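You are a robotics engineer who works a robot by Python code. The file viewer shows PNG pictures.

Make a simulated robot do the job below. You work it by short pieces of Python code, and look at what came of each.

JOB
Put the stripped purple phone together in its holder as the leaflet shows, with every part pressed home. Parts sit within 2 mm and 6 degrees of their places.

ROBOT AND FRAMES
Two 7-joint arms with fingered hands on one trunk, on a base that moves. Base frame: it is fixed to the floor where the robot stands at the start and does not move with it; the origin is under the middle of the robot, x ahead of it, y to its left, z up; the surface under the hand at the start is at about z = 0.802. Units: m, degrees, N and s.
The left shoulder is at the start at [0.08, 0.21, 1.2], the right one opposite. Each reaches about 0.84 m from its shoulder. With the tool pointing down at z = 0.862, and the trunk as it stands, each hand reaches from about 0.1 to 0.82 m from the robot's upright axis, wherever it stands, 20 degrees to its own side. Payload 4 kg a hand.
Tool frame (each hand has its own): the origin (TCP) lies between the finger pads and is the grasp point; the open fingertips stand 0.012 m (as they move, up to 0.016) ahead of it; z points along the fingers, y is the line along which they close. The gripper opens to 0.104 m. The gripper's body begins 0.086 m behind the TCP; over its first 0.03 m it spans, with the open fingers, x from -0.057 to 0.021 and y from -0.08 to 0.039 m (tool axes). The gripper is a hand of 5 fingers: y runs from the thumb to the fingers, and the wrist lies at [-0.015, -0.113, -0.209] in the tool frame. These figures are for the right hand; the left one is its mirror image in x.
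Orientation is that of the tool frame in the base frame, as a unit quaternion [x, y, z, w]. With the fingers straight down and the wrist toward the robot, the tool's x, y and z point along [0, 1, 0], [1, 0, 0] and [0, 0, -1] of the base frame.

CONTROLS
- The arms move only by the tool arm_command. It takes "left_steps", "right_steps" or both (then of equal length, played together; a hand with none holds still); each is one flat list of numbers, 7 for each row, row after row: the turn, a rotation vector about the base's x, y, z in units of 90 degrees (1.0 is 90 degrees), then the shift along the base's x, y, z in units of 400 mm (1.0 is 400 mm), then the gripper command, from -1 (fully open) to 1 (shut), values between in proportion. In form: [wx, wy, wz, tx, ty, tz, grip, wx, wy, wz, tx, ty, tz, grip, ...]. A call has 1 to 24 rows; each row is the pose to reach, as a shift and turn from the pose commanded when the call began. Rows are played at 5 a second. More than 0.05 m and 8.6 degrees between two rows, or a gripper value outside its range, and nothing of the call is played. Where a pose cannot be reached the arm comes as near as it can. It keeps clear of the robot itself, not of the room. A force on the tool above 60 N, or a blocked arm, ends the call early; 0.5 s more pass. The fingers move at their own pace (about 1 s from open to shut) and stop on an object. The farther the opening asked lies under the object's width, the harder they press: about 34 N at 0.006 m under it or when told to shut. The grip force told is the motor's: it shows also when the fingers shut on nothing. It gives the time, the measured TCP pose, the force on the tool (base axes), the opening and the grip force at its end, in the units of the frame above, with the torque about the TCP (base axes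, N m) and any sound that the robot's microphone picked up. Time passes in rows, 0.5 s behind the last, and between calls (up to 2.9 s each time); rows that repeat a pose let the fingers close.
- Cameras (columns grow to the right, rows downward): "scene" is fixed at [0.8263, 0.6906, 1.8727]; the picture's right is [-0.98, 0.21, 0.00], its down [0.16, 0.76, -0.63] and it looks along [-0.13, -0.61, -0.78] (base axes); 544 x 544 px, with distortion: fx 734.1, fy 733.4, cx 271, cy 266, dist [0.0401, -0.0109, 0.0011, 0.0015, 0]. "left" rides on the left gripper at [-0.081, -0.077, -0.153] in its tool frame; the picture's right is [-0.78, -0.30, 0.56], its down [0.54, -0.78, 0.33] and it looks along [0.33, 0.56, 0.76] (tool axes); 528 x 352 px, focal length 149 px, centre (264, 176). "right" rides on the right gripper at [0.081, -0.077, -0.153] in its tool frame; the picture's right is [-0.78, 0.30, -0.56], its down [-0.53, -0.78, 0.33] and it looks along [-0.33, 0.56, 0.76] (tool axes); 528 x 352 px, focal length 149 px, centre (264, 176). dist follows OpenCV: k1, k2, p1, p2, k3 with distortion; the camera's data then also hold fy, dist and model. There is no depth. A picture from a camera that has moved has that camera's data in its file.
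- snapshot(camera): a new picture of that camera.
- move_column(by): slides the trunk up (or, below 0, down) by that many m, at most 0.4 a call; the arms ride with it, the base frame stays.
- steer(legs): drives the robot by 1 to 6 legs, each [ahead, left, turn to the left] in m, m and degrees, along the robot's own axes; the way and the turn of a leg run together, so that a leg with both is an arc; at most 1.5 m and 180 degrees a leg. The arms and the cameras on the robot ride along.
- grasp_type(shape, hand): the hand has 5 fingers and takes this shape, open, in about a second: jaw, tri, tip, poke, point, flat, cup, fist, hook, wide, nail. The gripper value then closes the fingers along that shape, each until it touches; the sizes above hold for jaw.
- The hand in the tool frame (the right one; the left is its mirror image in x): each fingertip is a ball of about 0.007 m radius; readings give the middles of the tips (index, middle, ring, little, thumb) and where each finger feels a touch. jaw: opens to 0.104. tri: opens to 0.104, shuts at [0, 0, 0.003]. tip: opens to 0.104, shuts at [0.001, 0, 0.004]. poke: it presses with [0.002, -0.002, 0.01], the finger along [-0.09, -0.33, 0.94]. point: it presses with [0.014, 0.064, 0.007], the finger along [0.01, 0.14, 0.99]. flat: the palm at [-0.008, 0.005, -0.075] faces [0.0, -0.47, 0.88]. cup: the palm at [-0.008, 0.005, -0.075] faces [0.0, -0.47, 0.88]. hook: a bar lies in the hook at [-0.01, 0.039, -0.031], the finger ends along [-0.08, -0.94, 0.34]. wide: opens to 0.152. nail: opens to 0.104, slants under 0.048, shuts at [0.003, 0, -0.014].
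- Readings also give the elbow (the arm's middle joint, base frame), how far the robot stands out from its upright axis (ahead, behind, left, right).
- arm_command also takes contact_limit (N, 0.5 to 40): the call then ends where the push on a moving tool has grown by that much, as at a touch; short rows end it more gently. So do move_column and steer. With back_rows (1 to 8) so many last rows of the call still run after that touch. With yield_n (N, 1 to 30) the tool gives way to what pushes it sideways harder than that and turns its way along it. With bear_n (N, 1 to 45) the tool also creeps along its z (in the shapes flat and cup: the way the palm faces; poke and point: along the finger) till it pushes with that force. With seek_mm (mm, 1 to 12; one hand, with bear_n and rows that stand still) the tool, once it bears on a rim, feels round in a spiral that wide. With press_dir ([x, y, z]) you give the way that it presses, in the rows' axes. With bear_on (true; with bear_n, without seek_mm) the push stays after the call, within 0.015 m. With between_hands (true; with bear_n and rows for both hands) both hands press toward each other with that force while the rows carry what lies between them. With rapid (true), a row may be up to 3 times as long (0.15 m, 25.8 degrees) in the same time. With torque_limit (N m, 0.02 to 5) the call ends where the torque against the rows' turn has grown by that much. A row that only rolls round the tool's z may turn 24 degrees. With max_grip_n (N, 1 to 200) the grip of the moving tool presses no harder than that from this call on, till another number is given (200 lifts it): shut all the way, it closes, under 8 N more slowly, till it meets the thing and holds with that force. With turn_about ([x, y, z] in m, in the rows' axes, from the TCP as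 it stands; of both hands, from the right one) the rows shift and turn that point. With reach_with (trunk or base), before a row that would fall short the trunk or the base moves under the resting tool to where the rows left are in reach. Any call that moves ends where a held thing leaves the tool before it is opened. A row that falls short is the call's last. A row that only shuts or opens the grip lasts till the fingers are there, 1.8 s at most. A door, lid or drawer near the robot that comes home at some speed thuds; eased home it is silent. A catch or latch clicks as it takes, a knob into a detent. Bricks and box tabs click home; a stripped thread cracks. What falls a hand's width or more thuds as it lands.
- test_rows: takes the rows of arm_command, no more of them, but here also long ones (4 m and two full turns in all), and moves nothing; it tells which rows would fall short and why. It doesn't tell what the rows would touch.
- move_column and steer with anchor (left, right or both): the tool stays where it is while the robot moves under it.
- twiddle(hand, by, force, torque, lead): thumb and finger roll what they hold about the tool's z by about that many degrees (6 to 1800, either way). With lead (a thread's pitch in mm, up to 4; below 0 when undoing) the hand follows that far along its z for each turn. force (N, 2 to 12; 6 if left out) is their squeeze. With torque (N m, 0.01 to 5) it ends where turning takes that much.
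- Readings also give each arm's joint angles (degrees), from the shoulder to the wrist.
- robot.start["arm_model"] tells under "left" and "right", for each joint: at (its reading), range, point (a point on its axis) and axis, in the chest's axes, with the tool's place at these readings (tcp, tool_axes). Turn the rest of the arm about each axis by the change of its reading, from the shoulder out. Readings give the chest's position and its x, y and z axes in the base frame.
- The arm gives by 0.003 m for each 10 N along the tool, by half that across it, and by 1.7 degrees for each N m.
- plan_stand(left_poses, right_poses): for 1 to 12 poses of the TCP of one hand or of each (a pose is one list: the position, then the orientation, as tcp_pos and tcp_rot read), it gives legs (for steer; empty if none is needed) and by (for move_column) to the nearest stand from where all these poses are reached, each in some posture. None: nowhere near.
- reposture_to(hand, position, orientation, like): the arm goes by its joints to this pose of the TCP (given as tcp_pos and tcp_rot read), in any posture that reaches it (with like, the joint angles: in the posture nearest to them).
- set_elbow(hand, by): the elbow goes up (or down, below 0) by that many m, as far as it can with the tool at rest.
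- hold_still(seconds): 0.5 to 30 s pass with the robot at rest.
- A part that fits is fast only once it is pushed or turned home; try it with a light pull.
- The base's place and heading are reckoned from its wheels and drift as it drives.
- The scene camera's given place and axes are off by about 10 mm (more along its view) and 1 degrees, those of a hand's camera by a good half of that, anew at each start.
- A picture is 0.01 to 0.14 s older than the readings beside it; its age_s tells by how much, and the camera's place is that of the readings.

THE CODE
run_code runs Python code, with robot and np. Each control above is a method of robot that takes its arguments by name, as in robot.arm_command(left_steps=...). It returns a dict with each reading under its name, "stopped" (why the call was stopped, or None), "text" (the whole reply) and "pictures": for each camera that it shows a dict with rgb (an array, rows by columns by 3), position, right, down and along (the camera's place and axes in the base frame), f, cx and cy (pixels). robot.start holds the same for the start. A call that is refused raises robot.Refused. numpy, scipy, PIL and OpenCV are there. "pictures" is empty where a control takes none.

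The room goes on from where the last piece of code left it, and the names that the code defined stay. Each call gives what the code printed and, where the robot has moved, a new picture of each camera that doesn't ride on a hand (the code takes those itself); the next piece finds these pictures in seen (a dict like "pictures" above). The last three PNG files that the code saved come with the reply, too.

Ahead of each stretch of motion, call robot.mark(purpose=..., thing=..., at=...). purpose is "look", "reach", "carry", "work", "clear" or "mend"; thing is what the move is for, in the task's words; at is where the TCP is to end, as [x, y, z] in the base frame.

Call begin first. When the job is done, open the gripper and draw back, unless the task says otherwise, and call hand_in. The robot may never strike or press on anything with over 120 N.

Request:
begin()

```text
The code runs in /workdir/runs/start0.
time: 0.0
left_tcp_pos: [0.5576, 0.1489, 1.108]
left_tcp_rot: [0.707, 0.707, -0.001, 0.0]
left_wrist_force: [0.7, 0.3, -0.2]
left_moment: [0.01, -0.02, -0.01]
left_gripper_width: 0.1039
left_gripper_force: 0.1
left_shape: jaw
left_fingertips: [[-0.0055, 0.0575, 0.0029], [0.0109, 0.0592, 0.0037], [0.0278, 0.06, -0.0004], [0.0433, 0.0576, -0.0196], [0.0004, -0.0584, 0.0019]]
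left_joint angles: [-19.0, 62.9, 15.7, 93.3, -20.2, -115.5, -8.2]
left_elbow: [0.321, 0.1168, 1.0474]
right_tcp_pos: [0.4272, -0.2795, 1.0828]
right_tcp_rot: [0.707, 0.707, 0.0, 0.0]
right_wrist_force: [0.1, 0.5, 0.1]
right_moment: [0.02, 0.02, -0.03]
right_gripper_width: 0.1037
right_gripper_force: 0.0
right_shape: jaw
right_fingertips: [[0.0055, 0.0578, 0.0029], [-0.0111, 0.0599, 0.0035], [-0.0285, 0.0585, 0.0], [-0.0432, 0.0568, -0.0185], [0.0004, -0.059, 0.0019]]
right_joint angles: [56.4, 61.6, -39.6, 120.7, 54.2, -115.4, 27.4]
right_elbow: [0.211, -0.4316, 1.0438]
trunk travel left (down, up): [-0.575, 0.265]
robot x, y, heading: [-0.002, 0.0018, 0.0]
stands out: [0.634, 0.27, 0.291, 0.507]
chest position: [0.003, -0.0024, 1.1996]
chest axes: [[1.0, 0.0, -0.0027], [0.0, 1.0, 0.0009], [0.0027, -0.0009, 1.0]]
at 0 s; pictures: scene
```

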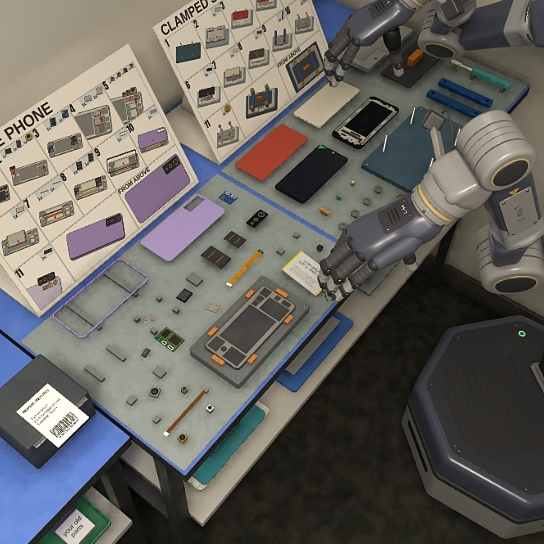

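```python
import numpy as np, cv2, json
from PIL import Image
print(robot.start.keys())
for k,v in robot.start.items():
    if k not in ('pictures','text'): print(k, v)
def save(rgb,name,scale=1):
    im=Image.fromarray(np.asarray(rgb).astype(np.uint8))
    if scale!=1: im=im.resize((int(im.width*scale),int(im.height*scale)),Image.LANCZOS)
    im.save(name)
P0={}
for c in ['scene','left','right']:
    r=robot.snapshot(camera=c)
    p=r['pictures'][c]; P0[c]=p
    print(c,{k:v for k,v in p.items() if k!='rgb'})
    save(p['rgb'],f'{c}0.png',3 if c!='scene' else 3)
```

```text
dict_keys(['stopped', 'text', 'time', 'left_tcp_pos', 'left_tcp_rot', 'left_wrist_force', 'left_moment', 'left_gripper_width', 'left_gripper_force', 'left_shape', 'left_fingertips', 'left_joint angles', 'left_elbow', 'right_tcp_pos', 'right_tcp_rot', 'right_wrist_force', 'right_moment', 'right_gripper_width', 'right_gripper_force', 'right_shape', 'right_fingertips', 'right_joint angles', 'right_elbow', 'trunk travel left (down, up)', 'robot x, y, heading', 'stands out', 'chest position', 'chest axes', 'pictures', 'arm_model'])
stopped None
time 0.0
left_tcp_pos [0.5576, 0.1489, 1.108]
left_tcp_rot [0.707, 0.707, -0.001, 0.0]
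left_wrist_force [0.7, 0.3, -0.2]
left_moment [0.01, -0.02, -0.01]
left_gripper_width 0.1039
left_gripper_force 0.1
left_shape jaw
left_fingertips [[-0.0055, 0.0575, 0.0029], [0.0109, 0.0592, 0.0037], [0.0278, 0.06, -0.0004], [0.0433, 0.0576, -0.0196], [0.0004, -0.0584, 0.0019]]
left_joint angles [-19.0, 62.9, 15.7, 93.3, -20.2, -115.5, -8.2]
left_elbow [0.321, 0.1168, 1.0474]
right_tcp_pos [0.4272, -0.2795, 1.0828]
right_tcp_rot [0.707, 0.707, 0.0, 0.0]
right_wrist_force [0.1, 0.5, 0.1]
right_moment [0.02, 0.02, -0.03]
right_gripper_width 0.1037
right_gripper_force 0.0
right_shape jaw
right_fingertips [[0.0055, 0.0578, 0.0029], [-0.0111, 0.0599, 0.0035], [-0.0285, 0.0585, 0.0], [-0.0432, 0.0568, -0.0185], [0.0004, -0.059, 0.0019]]
right_joint angles [56.4, 61.6, -39.6, 120.7, 54.2, -115.4, 27.4]
right_elbow [0.211, -0.4316, 1.0438]
trunk travel left (down, up) [-0.575, 0.265]
robot x, y, heading [-0.002, 0.0018, 0.0]
stands out [0.634, 0.27, 0.291, 0.507]
chest position [0.003, -0.0024, 1.1996]
chest axes [[1.0, 0.0, -0.0027], [0.0, 1.0, 0.0009], [0.0027, -0.0009, 1.0]]
arm_model {'left': {'at': [-19.03, 62.92, 15.71, 93.28, -20.17, -115.45, -8.23], 'range': [[-107.0, 107.0], [-66.0, 124.0], [-147.0, 147.0], [2.0, 147.0], [-164.0, 164.0], [-115.0, 115.0], [-172.0, 172.0]], 'point': [[0.0766, 0.2112, 0.0701], [0.0768, 0.2111, 0.0001], [0.1527, 0.1849, -0.0406], [0.3197, 0.1216, -0.1529], [0.3456, 0.1398, -0.0601], [0.4376, 0.1663, 0.12], [0.48, 0.1663, 0.0643]], 'axis': [[-0.0027, 0.0009, 1.0], [-0.3261, -0.9453, 0.0], [-0.8429, 0.2908, 0.4527], [-0.1981, -0.95, 0.2414], [-0.4513, -0.1302, -0.8828], [0.114, -0.9896, 0.0876], [-0.6052, 0.0008, 0.7961]], 'slides': [False, False, False, False, False, False, False], 'tcp': [0.552, 0.1511, -0.0887], 'tool_axes': [[0.0, 1.0, -0.001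], [1.0, 0.0, 0.0043], [0.0043, -0.001, -1.0]]}, 'right': {'at': [56.39, 61.6, -39.63, 120.75, 54.18, -115.39, 27.37], 'range': [[-107.0, 107.0], [-66.0, 124.0], [-147.0, 147.0], [2.0, 147.0], [-164.0, 164.0], [-115.0, 115.0], [-172.0, 172.0]], 'point': [[0.0766, -0.2088, 0.0705], [0.0768, -0.2089, 0.0005], [0.1207, -0.2749, -0.0421], [0.2086, -0.4298, -0.1552], [0.2292, -0.3777, -0.0747], [0.3066, -0.2927, 0.0938], [0.349, -0.2928, 0.0381]], 'axis': [[0.0027, -0.0009, -1.0], [-0.8328, -0.5536, -0.0017], [0.4882, -0.733, -0.4737], [-0.475, -0.6785, 0.5604], [0.3796, 0.4165, 0.8261], [0.3658, -0.8877, 0.2795], [0.6049, -0.0015, -0.7963]], 'slides': [False, False, False, False, False, False, False], 'tcp': [0.4209, -0.2781, -0.115], 'tool_axes': [[0.0003, 1.0, -0.0016], [1.0, -0.0003, 0.0039], [0.0039, -0.0016, -1.0]]}}
scene {'position': array([0.8263, 0.6906, 1.8727]), 'right': array([-0.9779,  0.209 ,  0.    ]), 'down': array([ 0.1628,  0.762 , -0.6268]), 'along': array([-0.131 , -0.613 , -0.7792]), 'f': 734.1, 'cx': 271.0, 'cy': 266.0, 'fy': 733.4, 'dist': array([ 0.0401, -0.0109,  0.0011,  0.0015,  0.    ]), 'model': 'radial', 'age_s': 0.018}
left {'position': array([0.4814, 0.0667, 1.261 ]), 'right': array([-0.2955, -0.7762, -0.557 ]), 'down': array([-0.7773,  0.5343, -0.3322]), 'along': array([ 0.5554,  0.3348, -0.7612]), 'f': 148.8, 'cx': 264.0, 'cy': 176.0, 'age_s': 0.04}
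right {'position': array([ 0.3506, -0.1992,  1.2352]), 'right': array([ 0.2949, -0.7757,  0.558 ]), 'down': array([-0.7782, -0.5338, -0.3309]), 'along': array([ 0.5545, -0.3366, -0.761 ]), 'f': 148.8, 'cx': 264.0, 'cy': 176.0, 'age_s': 0.024}
at 0 s; pictures: scene0.png, left0.png, right0.png
```

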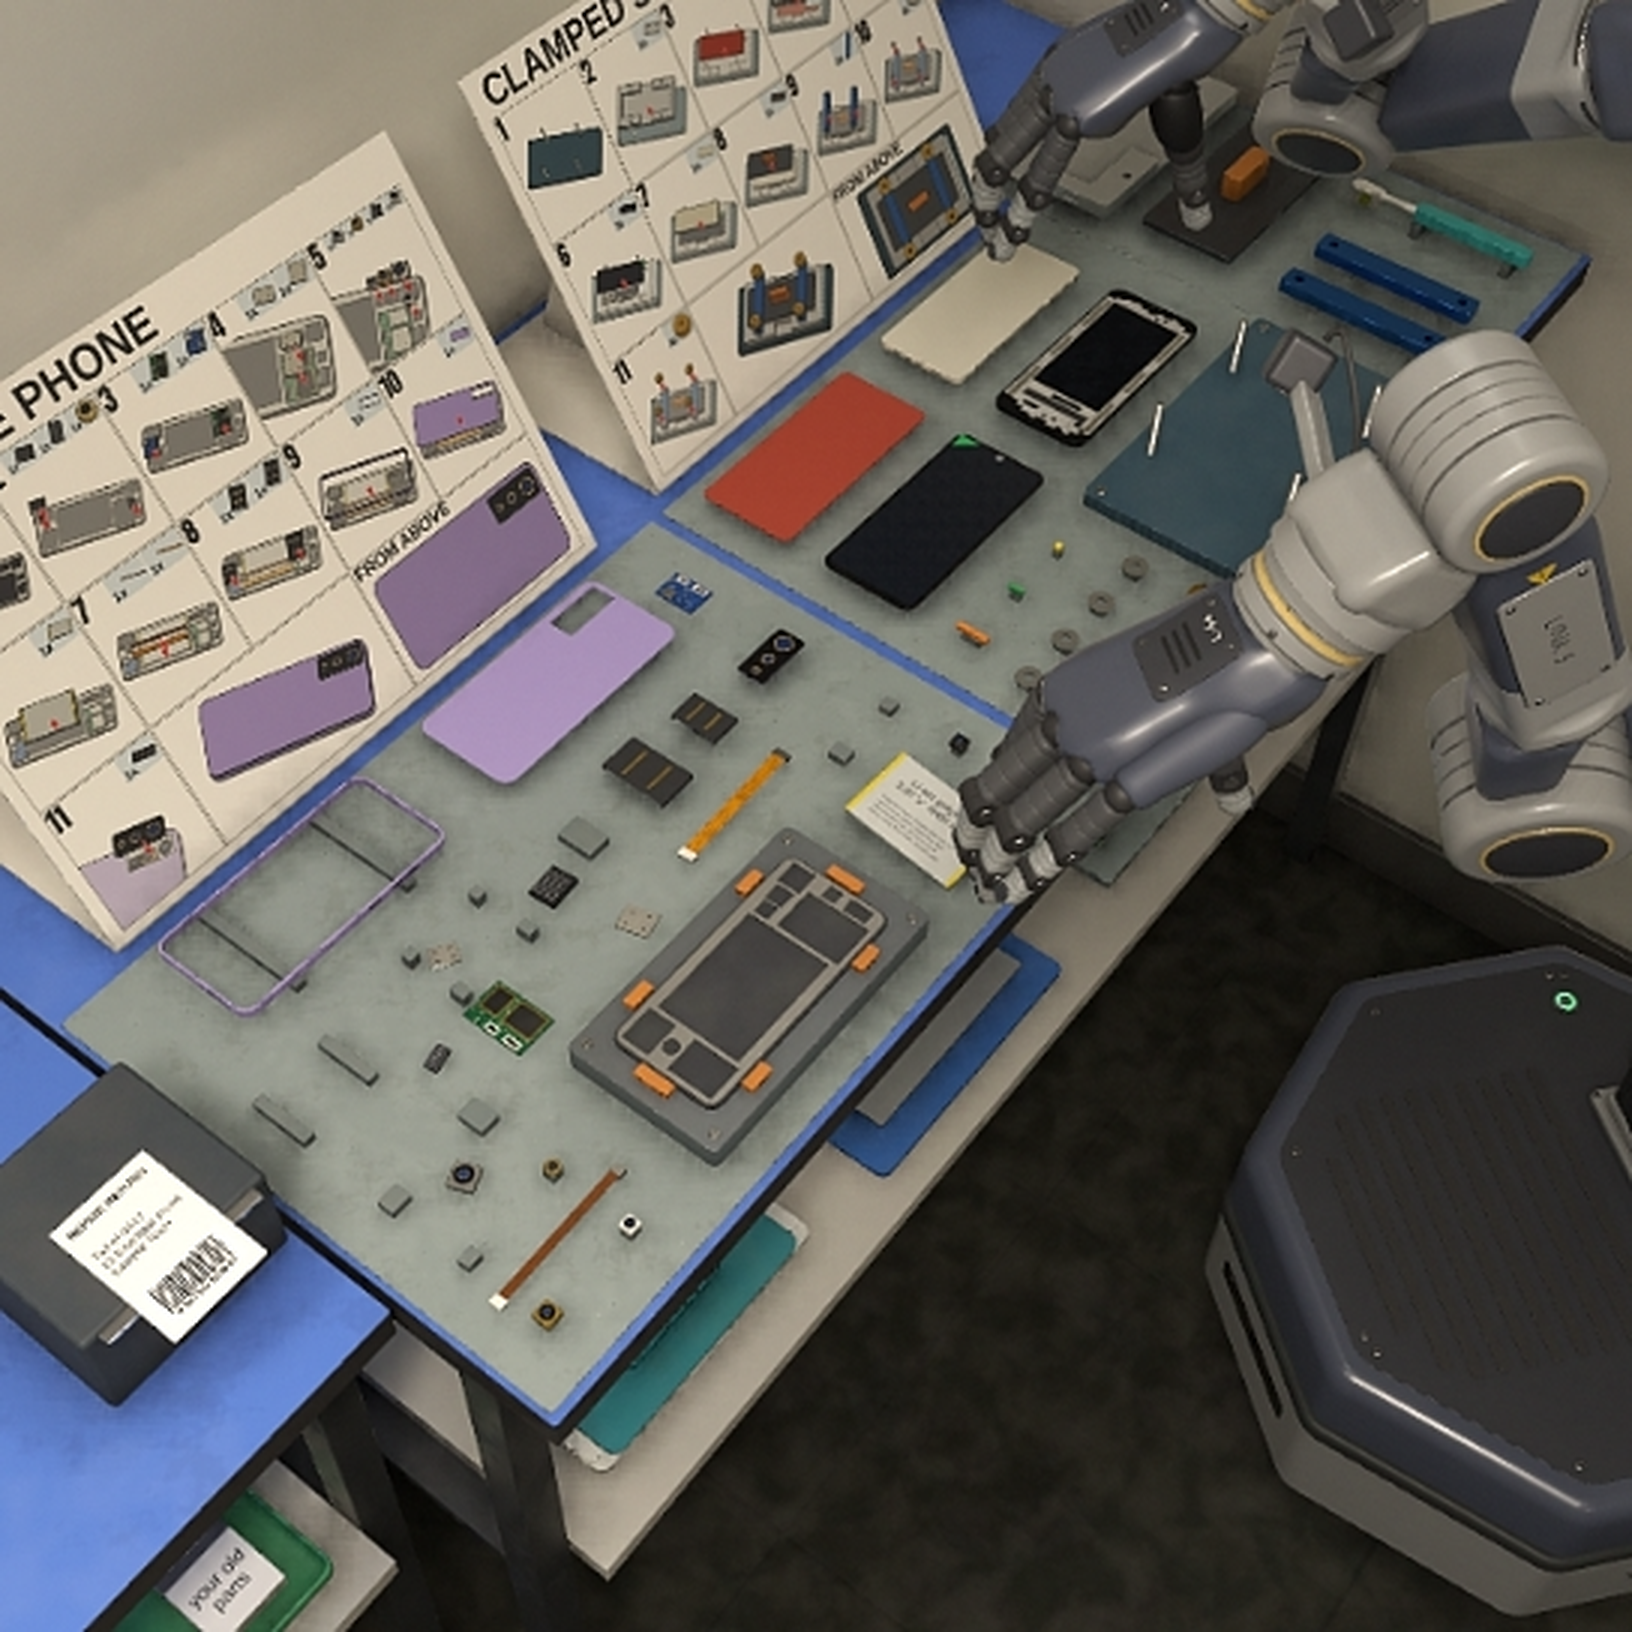

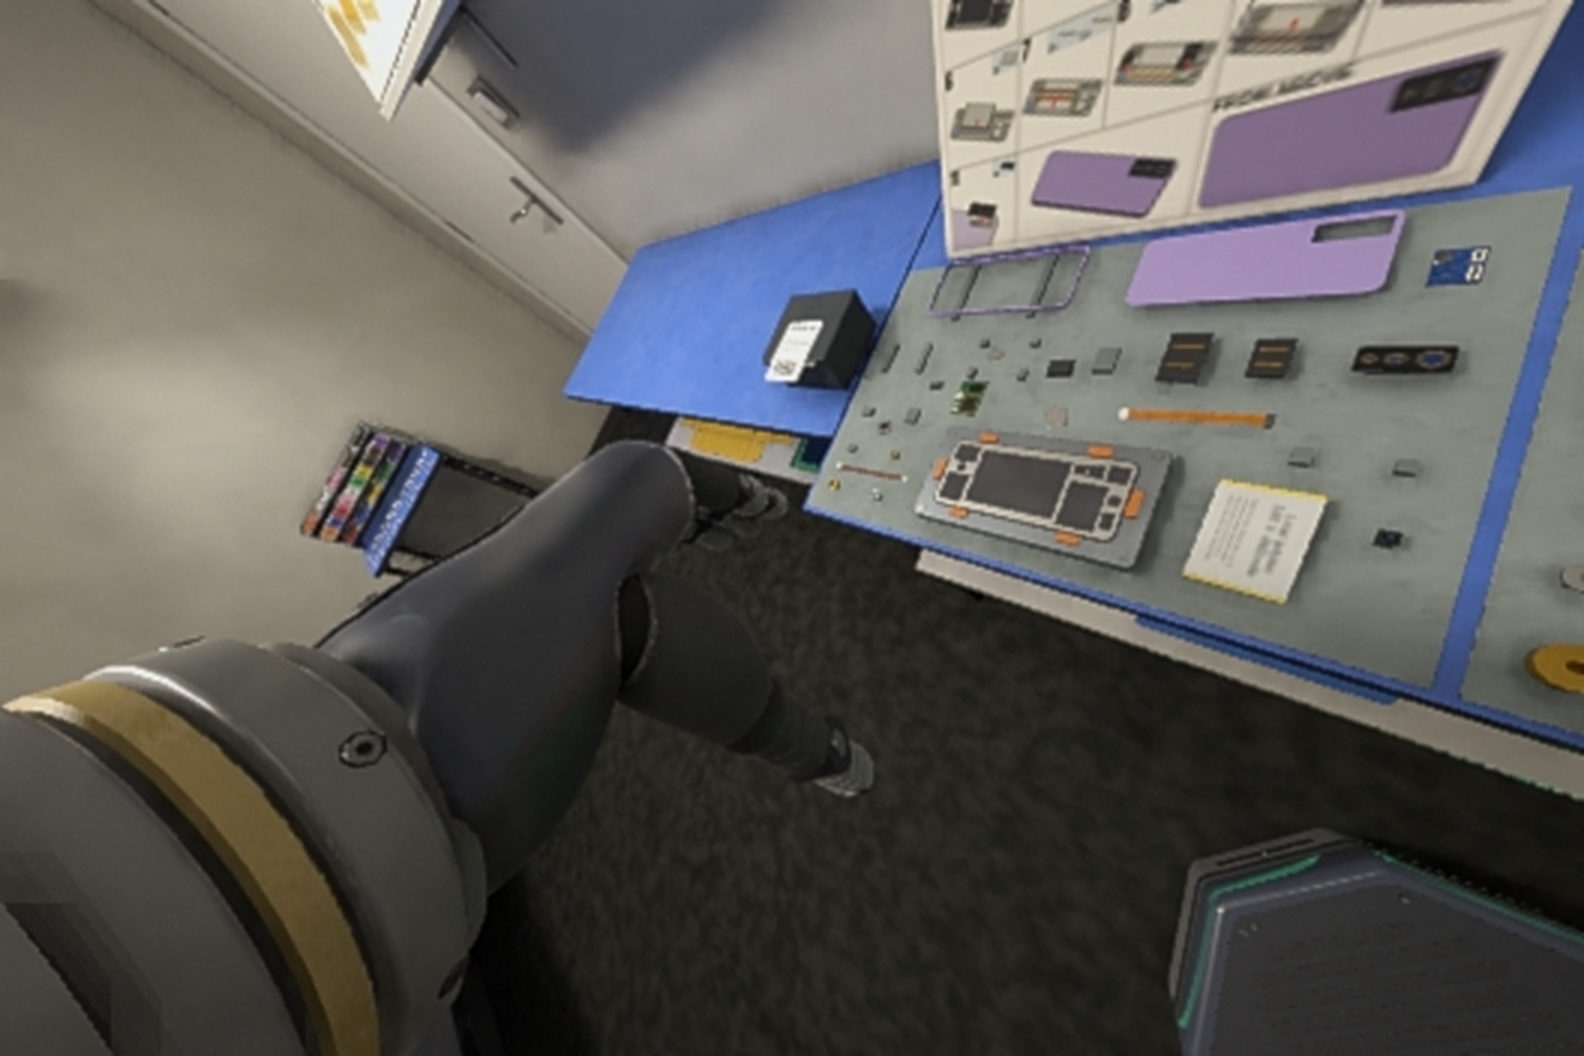

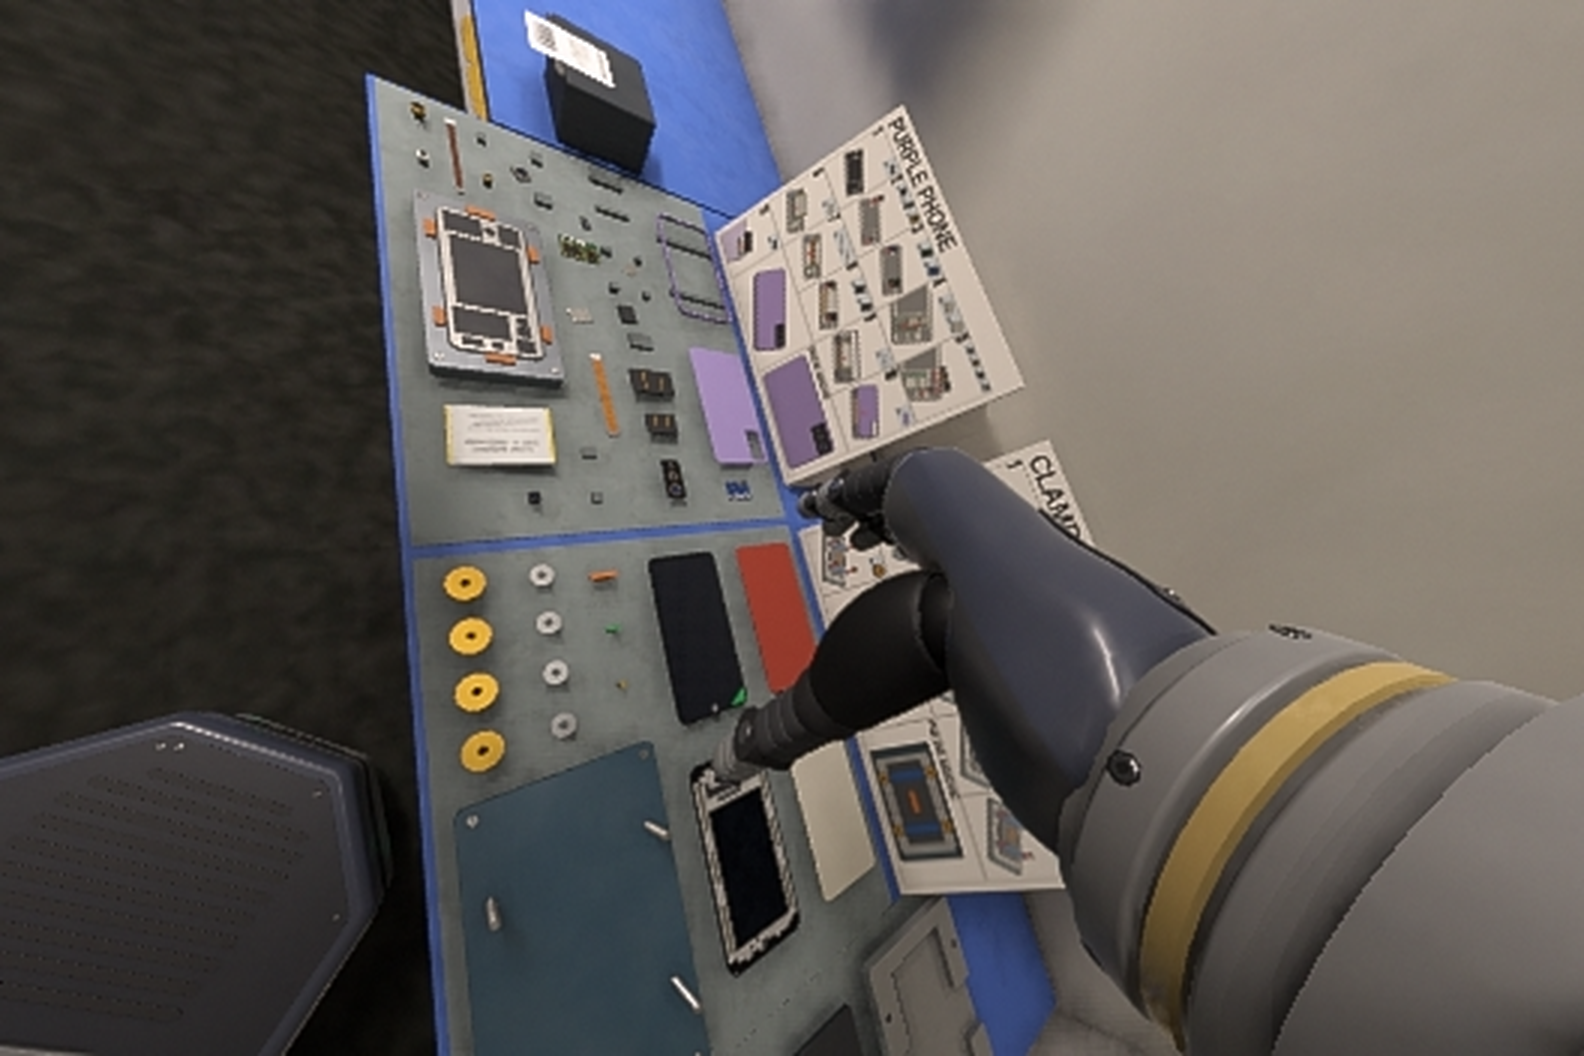

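```python
from scipy.spatial.transform import Rotation as Rot
def cam_R(p): return np.array([p['right'],p['down'],p['along']],float)
def proj(p,X):
    X=np.atleast_2d(np.asarray(X,float))
    c=(X-p['position'])@cam_R(p).T
    x=c[:,0]/c[:,2]; y=c[:,1]/c[:,2]
    if 'dist' in p:
        k1,k2,p1,p2,k3=p['dist']; r2=x*x+y*y
        rad=1+k1*r2+k2*r2**2+k3*r2**3
        x,y=x*rad+2*p1*x*y+p2*(r2+2*x*x), y*rad+p1*(r2+2*y*y)+2*p2*x*y
    u=np.stack([p['f']*x+p['cx'],p.get('fy',p['f'])*y+p['cy']],1)
    u[c[:,2]<=0]=-1e4
    return u
def ray(p,uv):
    uv=np.atleast_2d(np.asarray(uv,float))
    if 'dist' in p:
        K=np.array([[p['f'],0,p['cx']],[0,p['fy'],p['cy']],[0,0,1]])
        n=cv2.undistortPoints(uv.reshape(-1,1,2),K,np.array(p['dist'])).reshape(-1,2)
    else: n=(uv-[p['cx'],p['cy']])/p['f']
    d=np.c_[n,np.ones(len(n))]@cam_R(p)
    return d/np.linalg.norm(d,axis=1,keepdims=True)
def back(p,uv,z):
    d=ray(p,uv); t=(z-p['position'][2])/d[:,2]
    return p['position']+d*t[:,None]
def rect(p,O,ex,ey,w,h,res,interp=cv2.INTER_CUBIC):
    # O: top-left corner; ex: image right; ey: image down
    W,H=int(round(w/res)),int(round(h/res))
    a,b=np.meshgrid((np.arange(W))*res,(np.arange(H))*res)
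    X=np.asarray(O)+a.reshape(-1,1)*np.asarray(ex)+b.reshape(-1,1)*np.asarray(ey)
    uv=proj(p,X).astype(np.float32).reshape(H,W,2)
    return cv2.remap(np.asarray(p['rgb']).astype(np.uint8),uv[...,0],uv[...,1],interp)
s=P0['scene']
pts=np.array([[63,1025],[553,1415],[1008,720],[655,522]])/3
print(back(s,pts,0.802))
a=robot.snapshot(camera='scene')['pictures']['scene']
print(np.abs(a['rgb'].astype(int)-s['rgb'].astype(int)).mean())
im=rect(s,[1.0,0.6,0.802],[0,-1,0],[-1,0,0],0.8,0.7,0.0005); save(im,'a.png')
save(s['rgb'][30:330,0:210],'b.png',5)
save(P0['right']['rgb'][25:175,230:350],'c.png',8)
```

```text
[[ 1.10245989 -0.07827107  0.802     ]
 [ 0.85951578  0.21393291  0.802     ]
 [ 0.51046428 -0.1884861   0.802     ]
 [ 0.70211904 -0.41522576  0.802     ]]
0.8175697898644751
at 0 s; pictures: a.png, b.png, c.png
```

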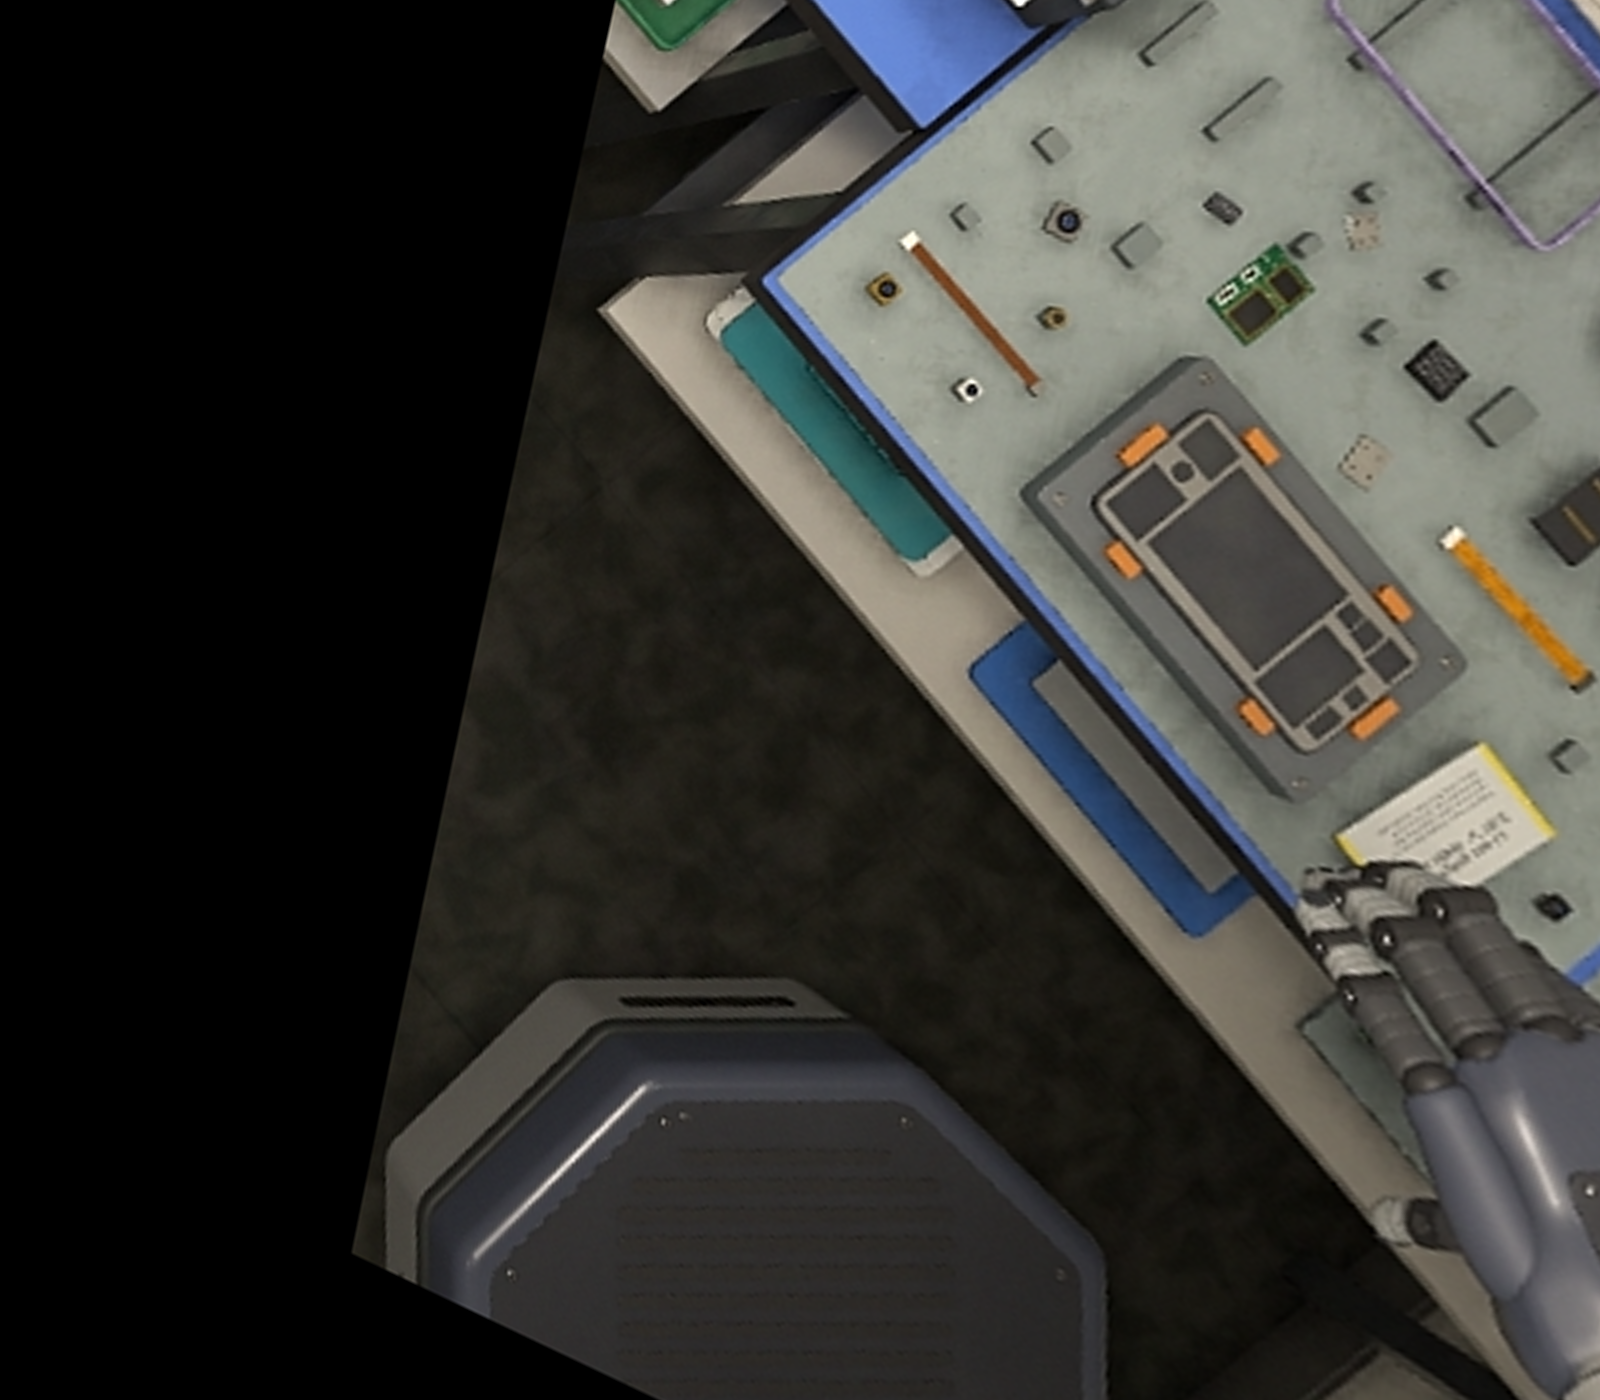

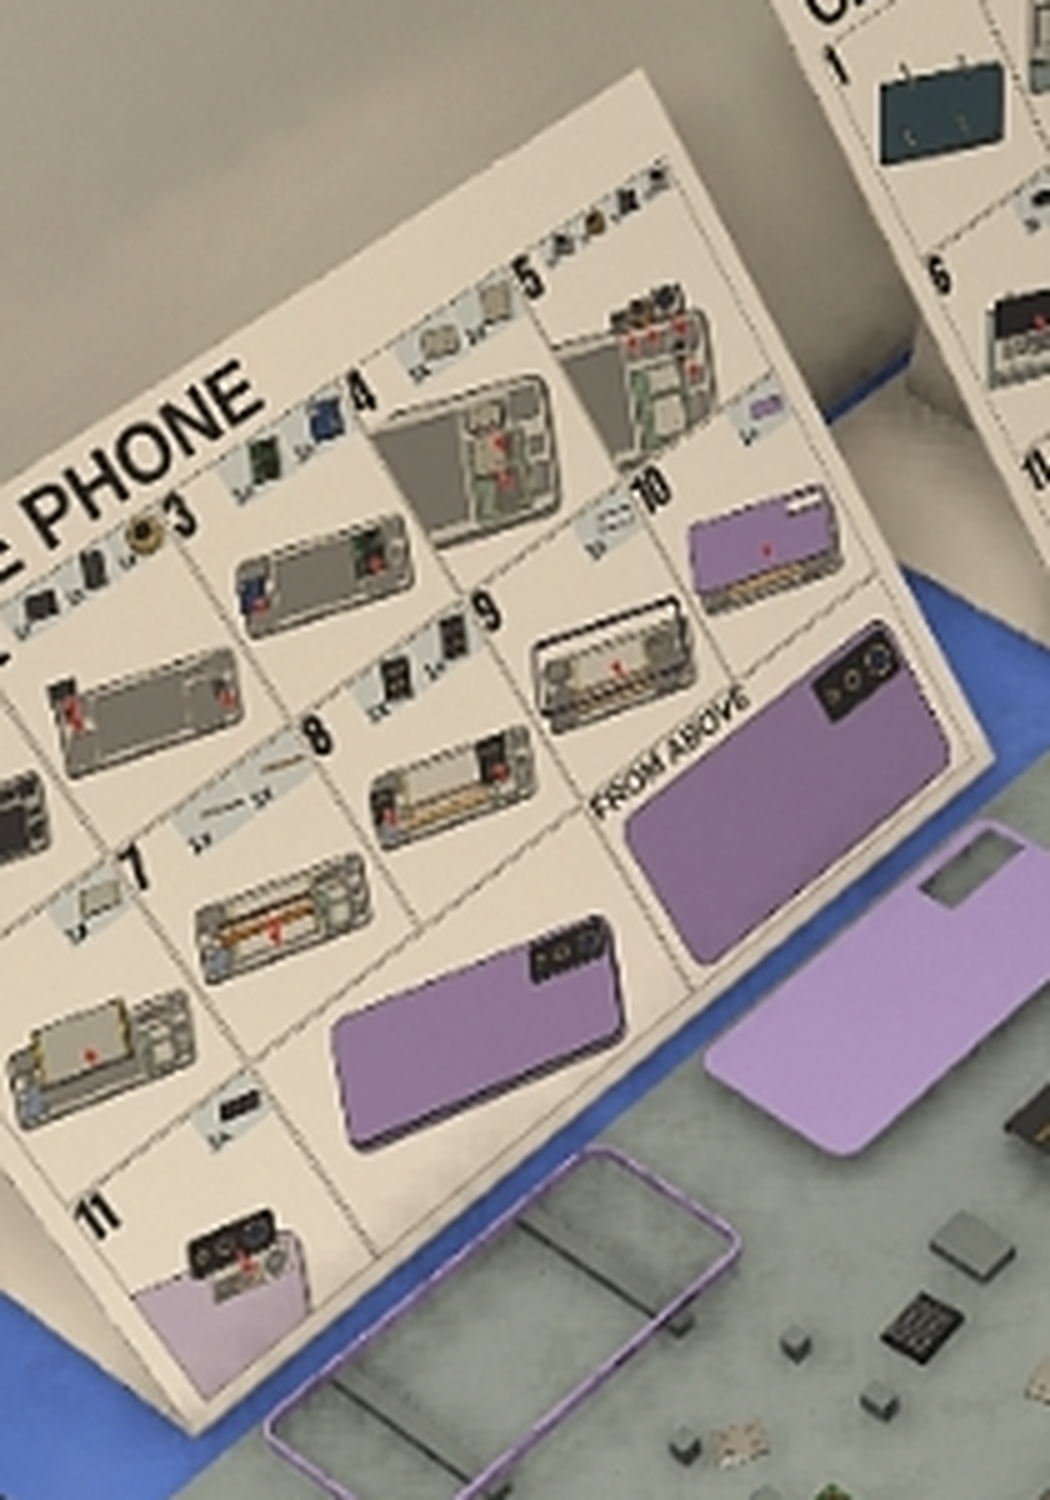

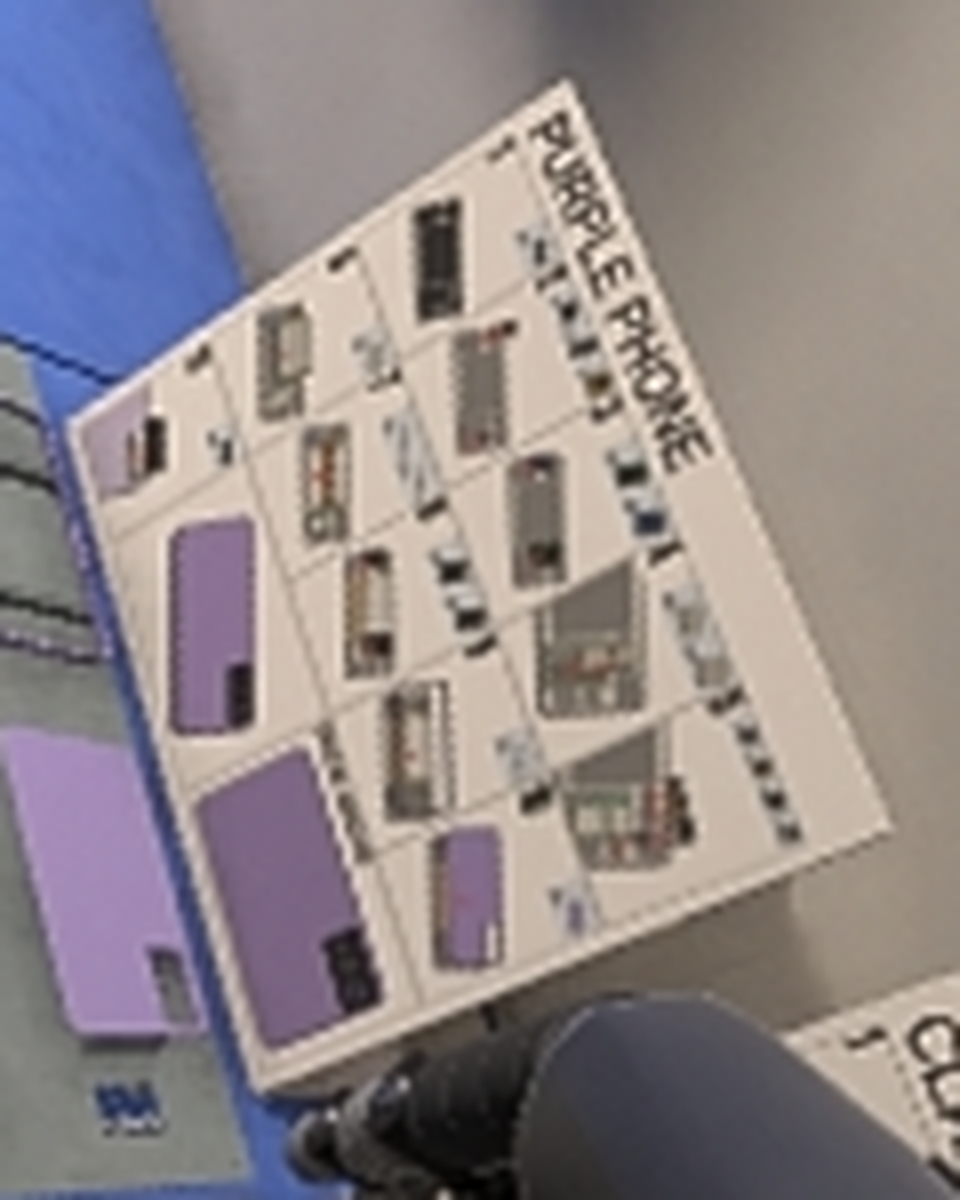

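```python
th=np.radians(-40.94)
EV=np.array([np.cos(th),np.sin(th),0]) # away from the robot
EU=np.array([np.sin(th),-np.cos(th),0]) # to the right along the bench
O0=np.array([0.8595,0.2139,0.0])
def B(u,v,z=0.802): return O0+u*EU+v*EV+np.array([0,0,z])
def top(p,u0,u1,v0,v1,z,res,interp=cv2.INTER_CUBIC): return rect(p,B(u0,v1,z),EU,-EV,u1-u0,v1-v0,res,interp)
def avg_snap(c,n=8):
    ps=[robot.snapshot(camera=c)['pictures'][c] for _ in range(n)]
    q=dict(ps[-1]); q['rgb']=np.mean([x['rgb'].astype(float) for x in ps],0).round().astype(np.uint8); return q
for c in P0: P0[c]=avg_snap(c,6)
for c,n in zip(['scene','left','right'],'abc'):
    save(top(P0[c],-0.02,0.58,-0.02,0.40,0.806,0.000375,cv2.INTER_LANCZOS4),n+'.png')
```

```text
at 0 s; pictures: a.png, b.png, c.png
```

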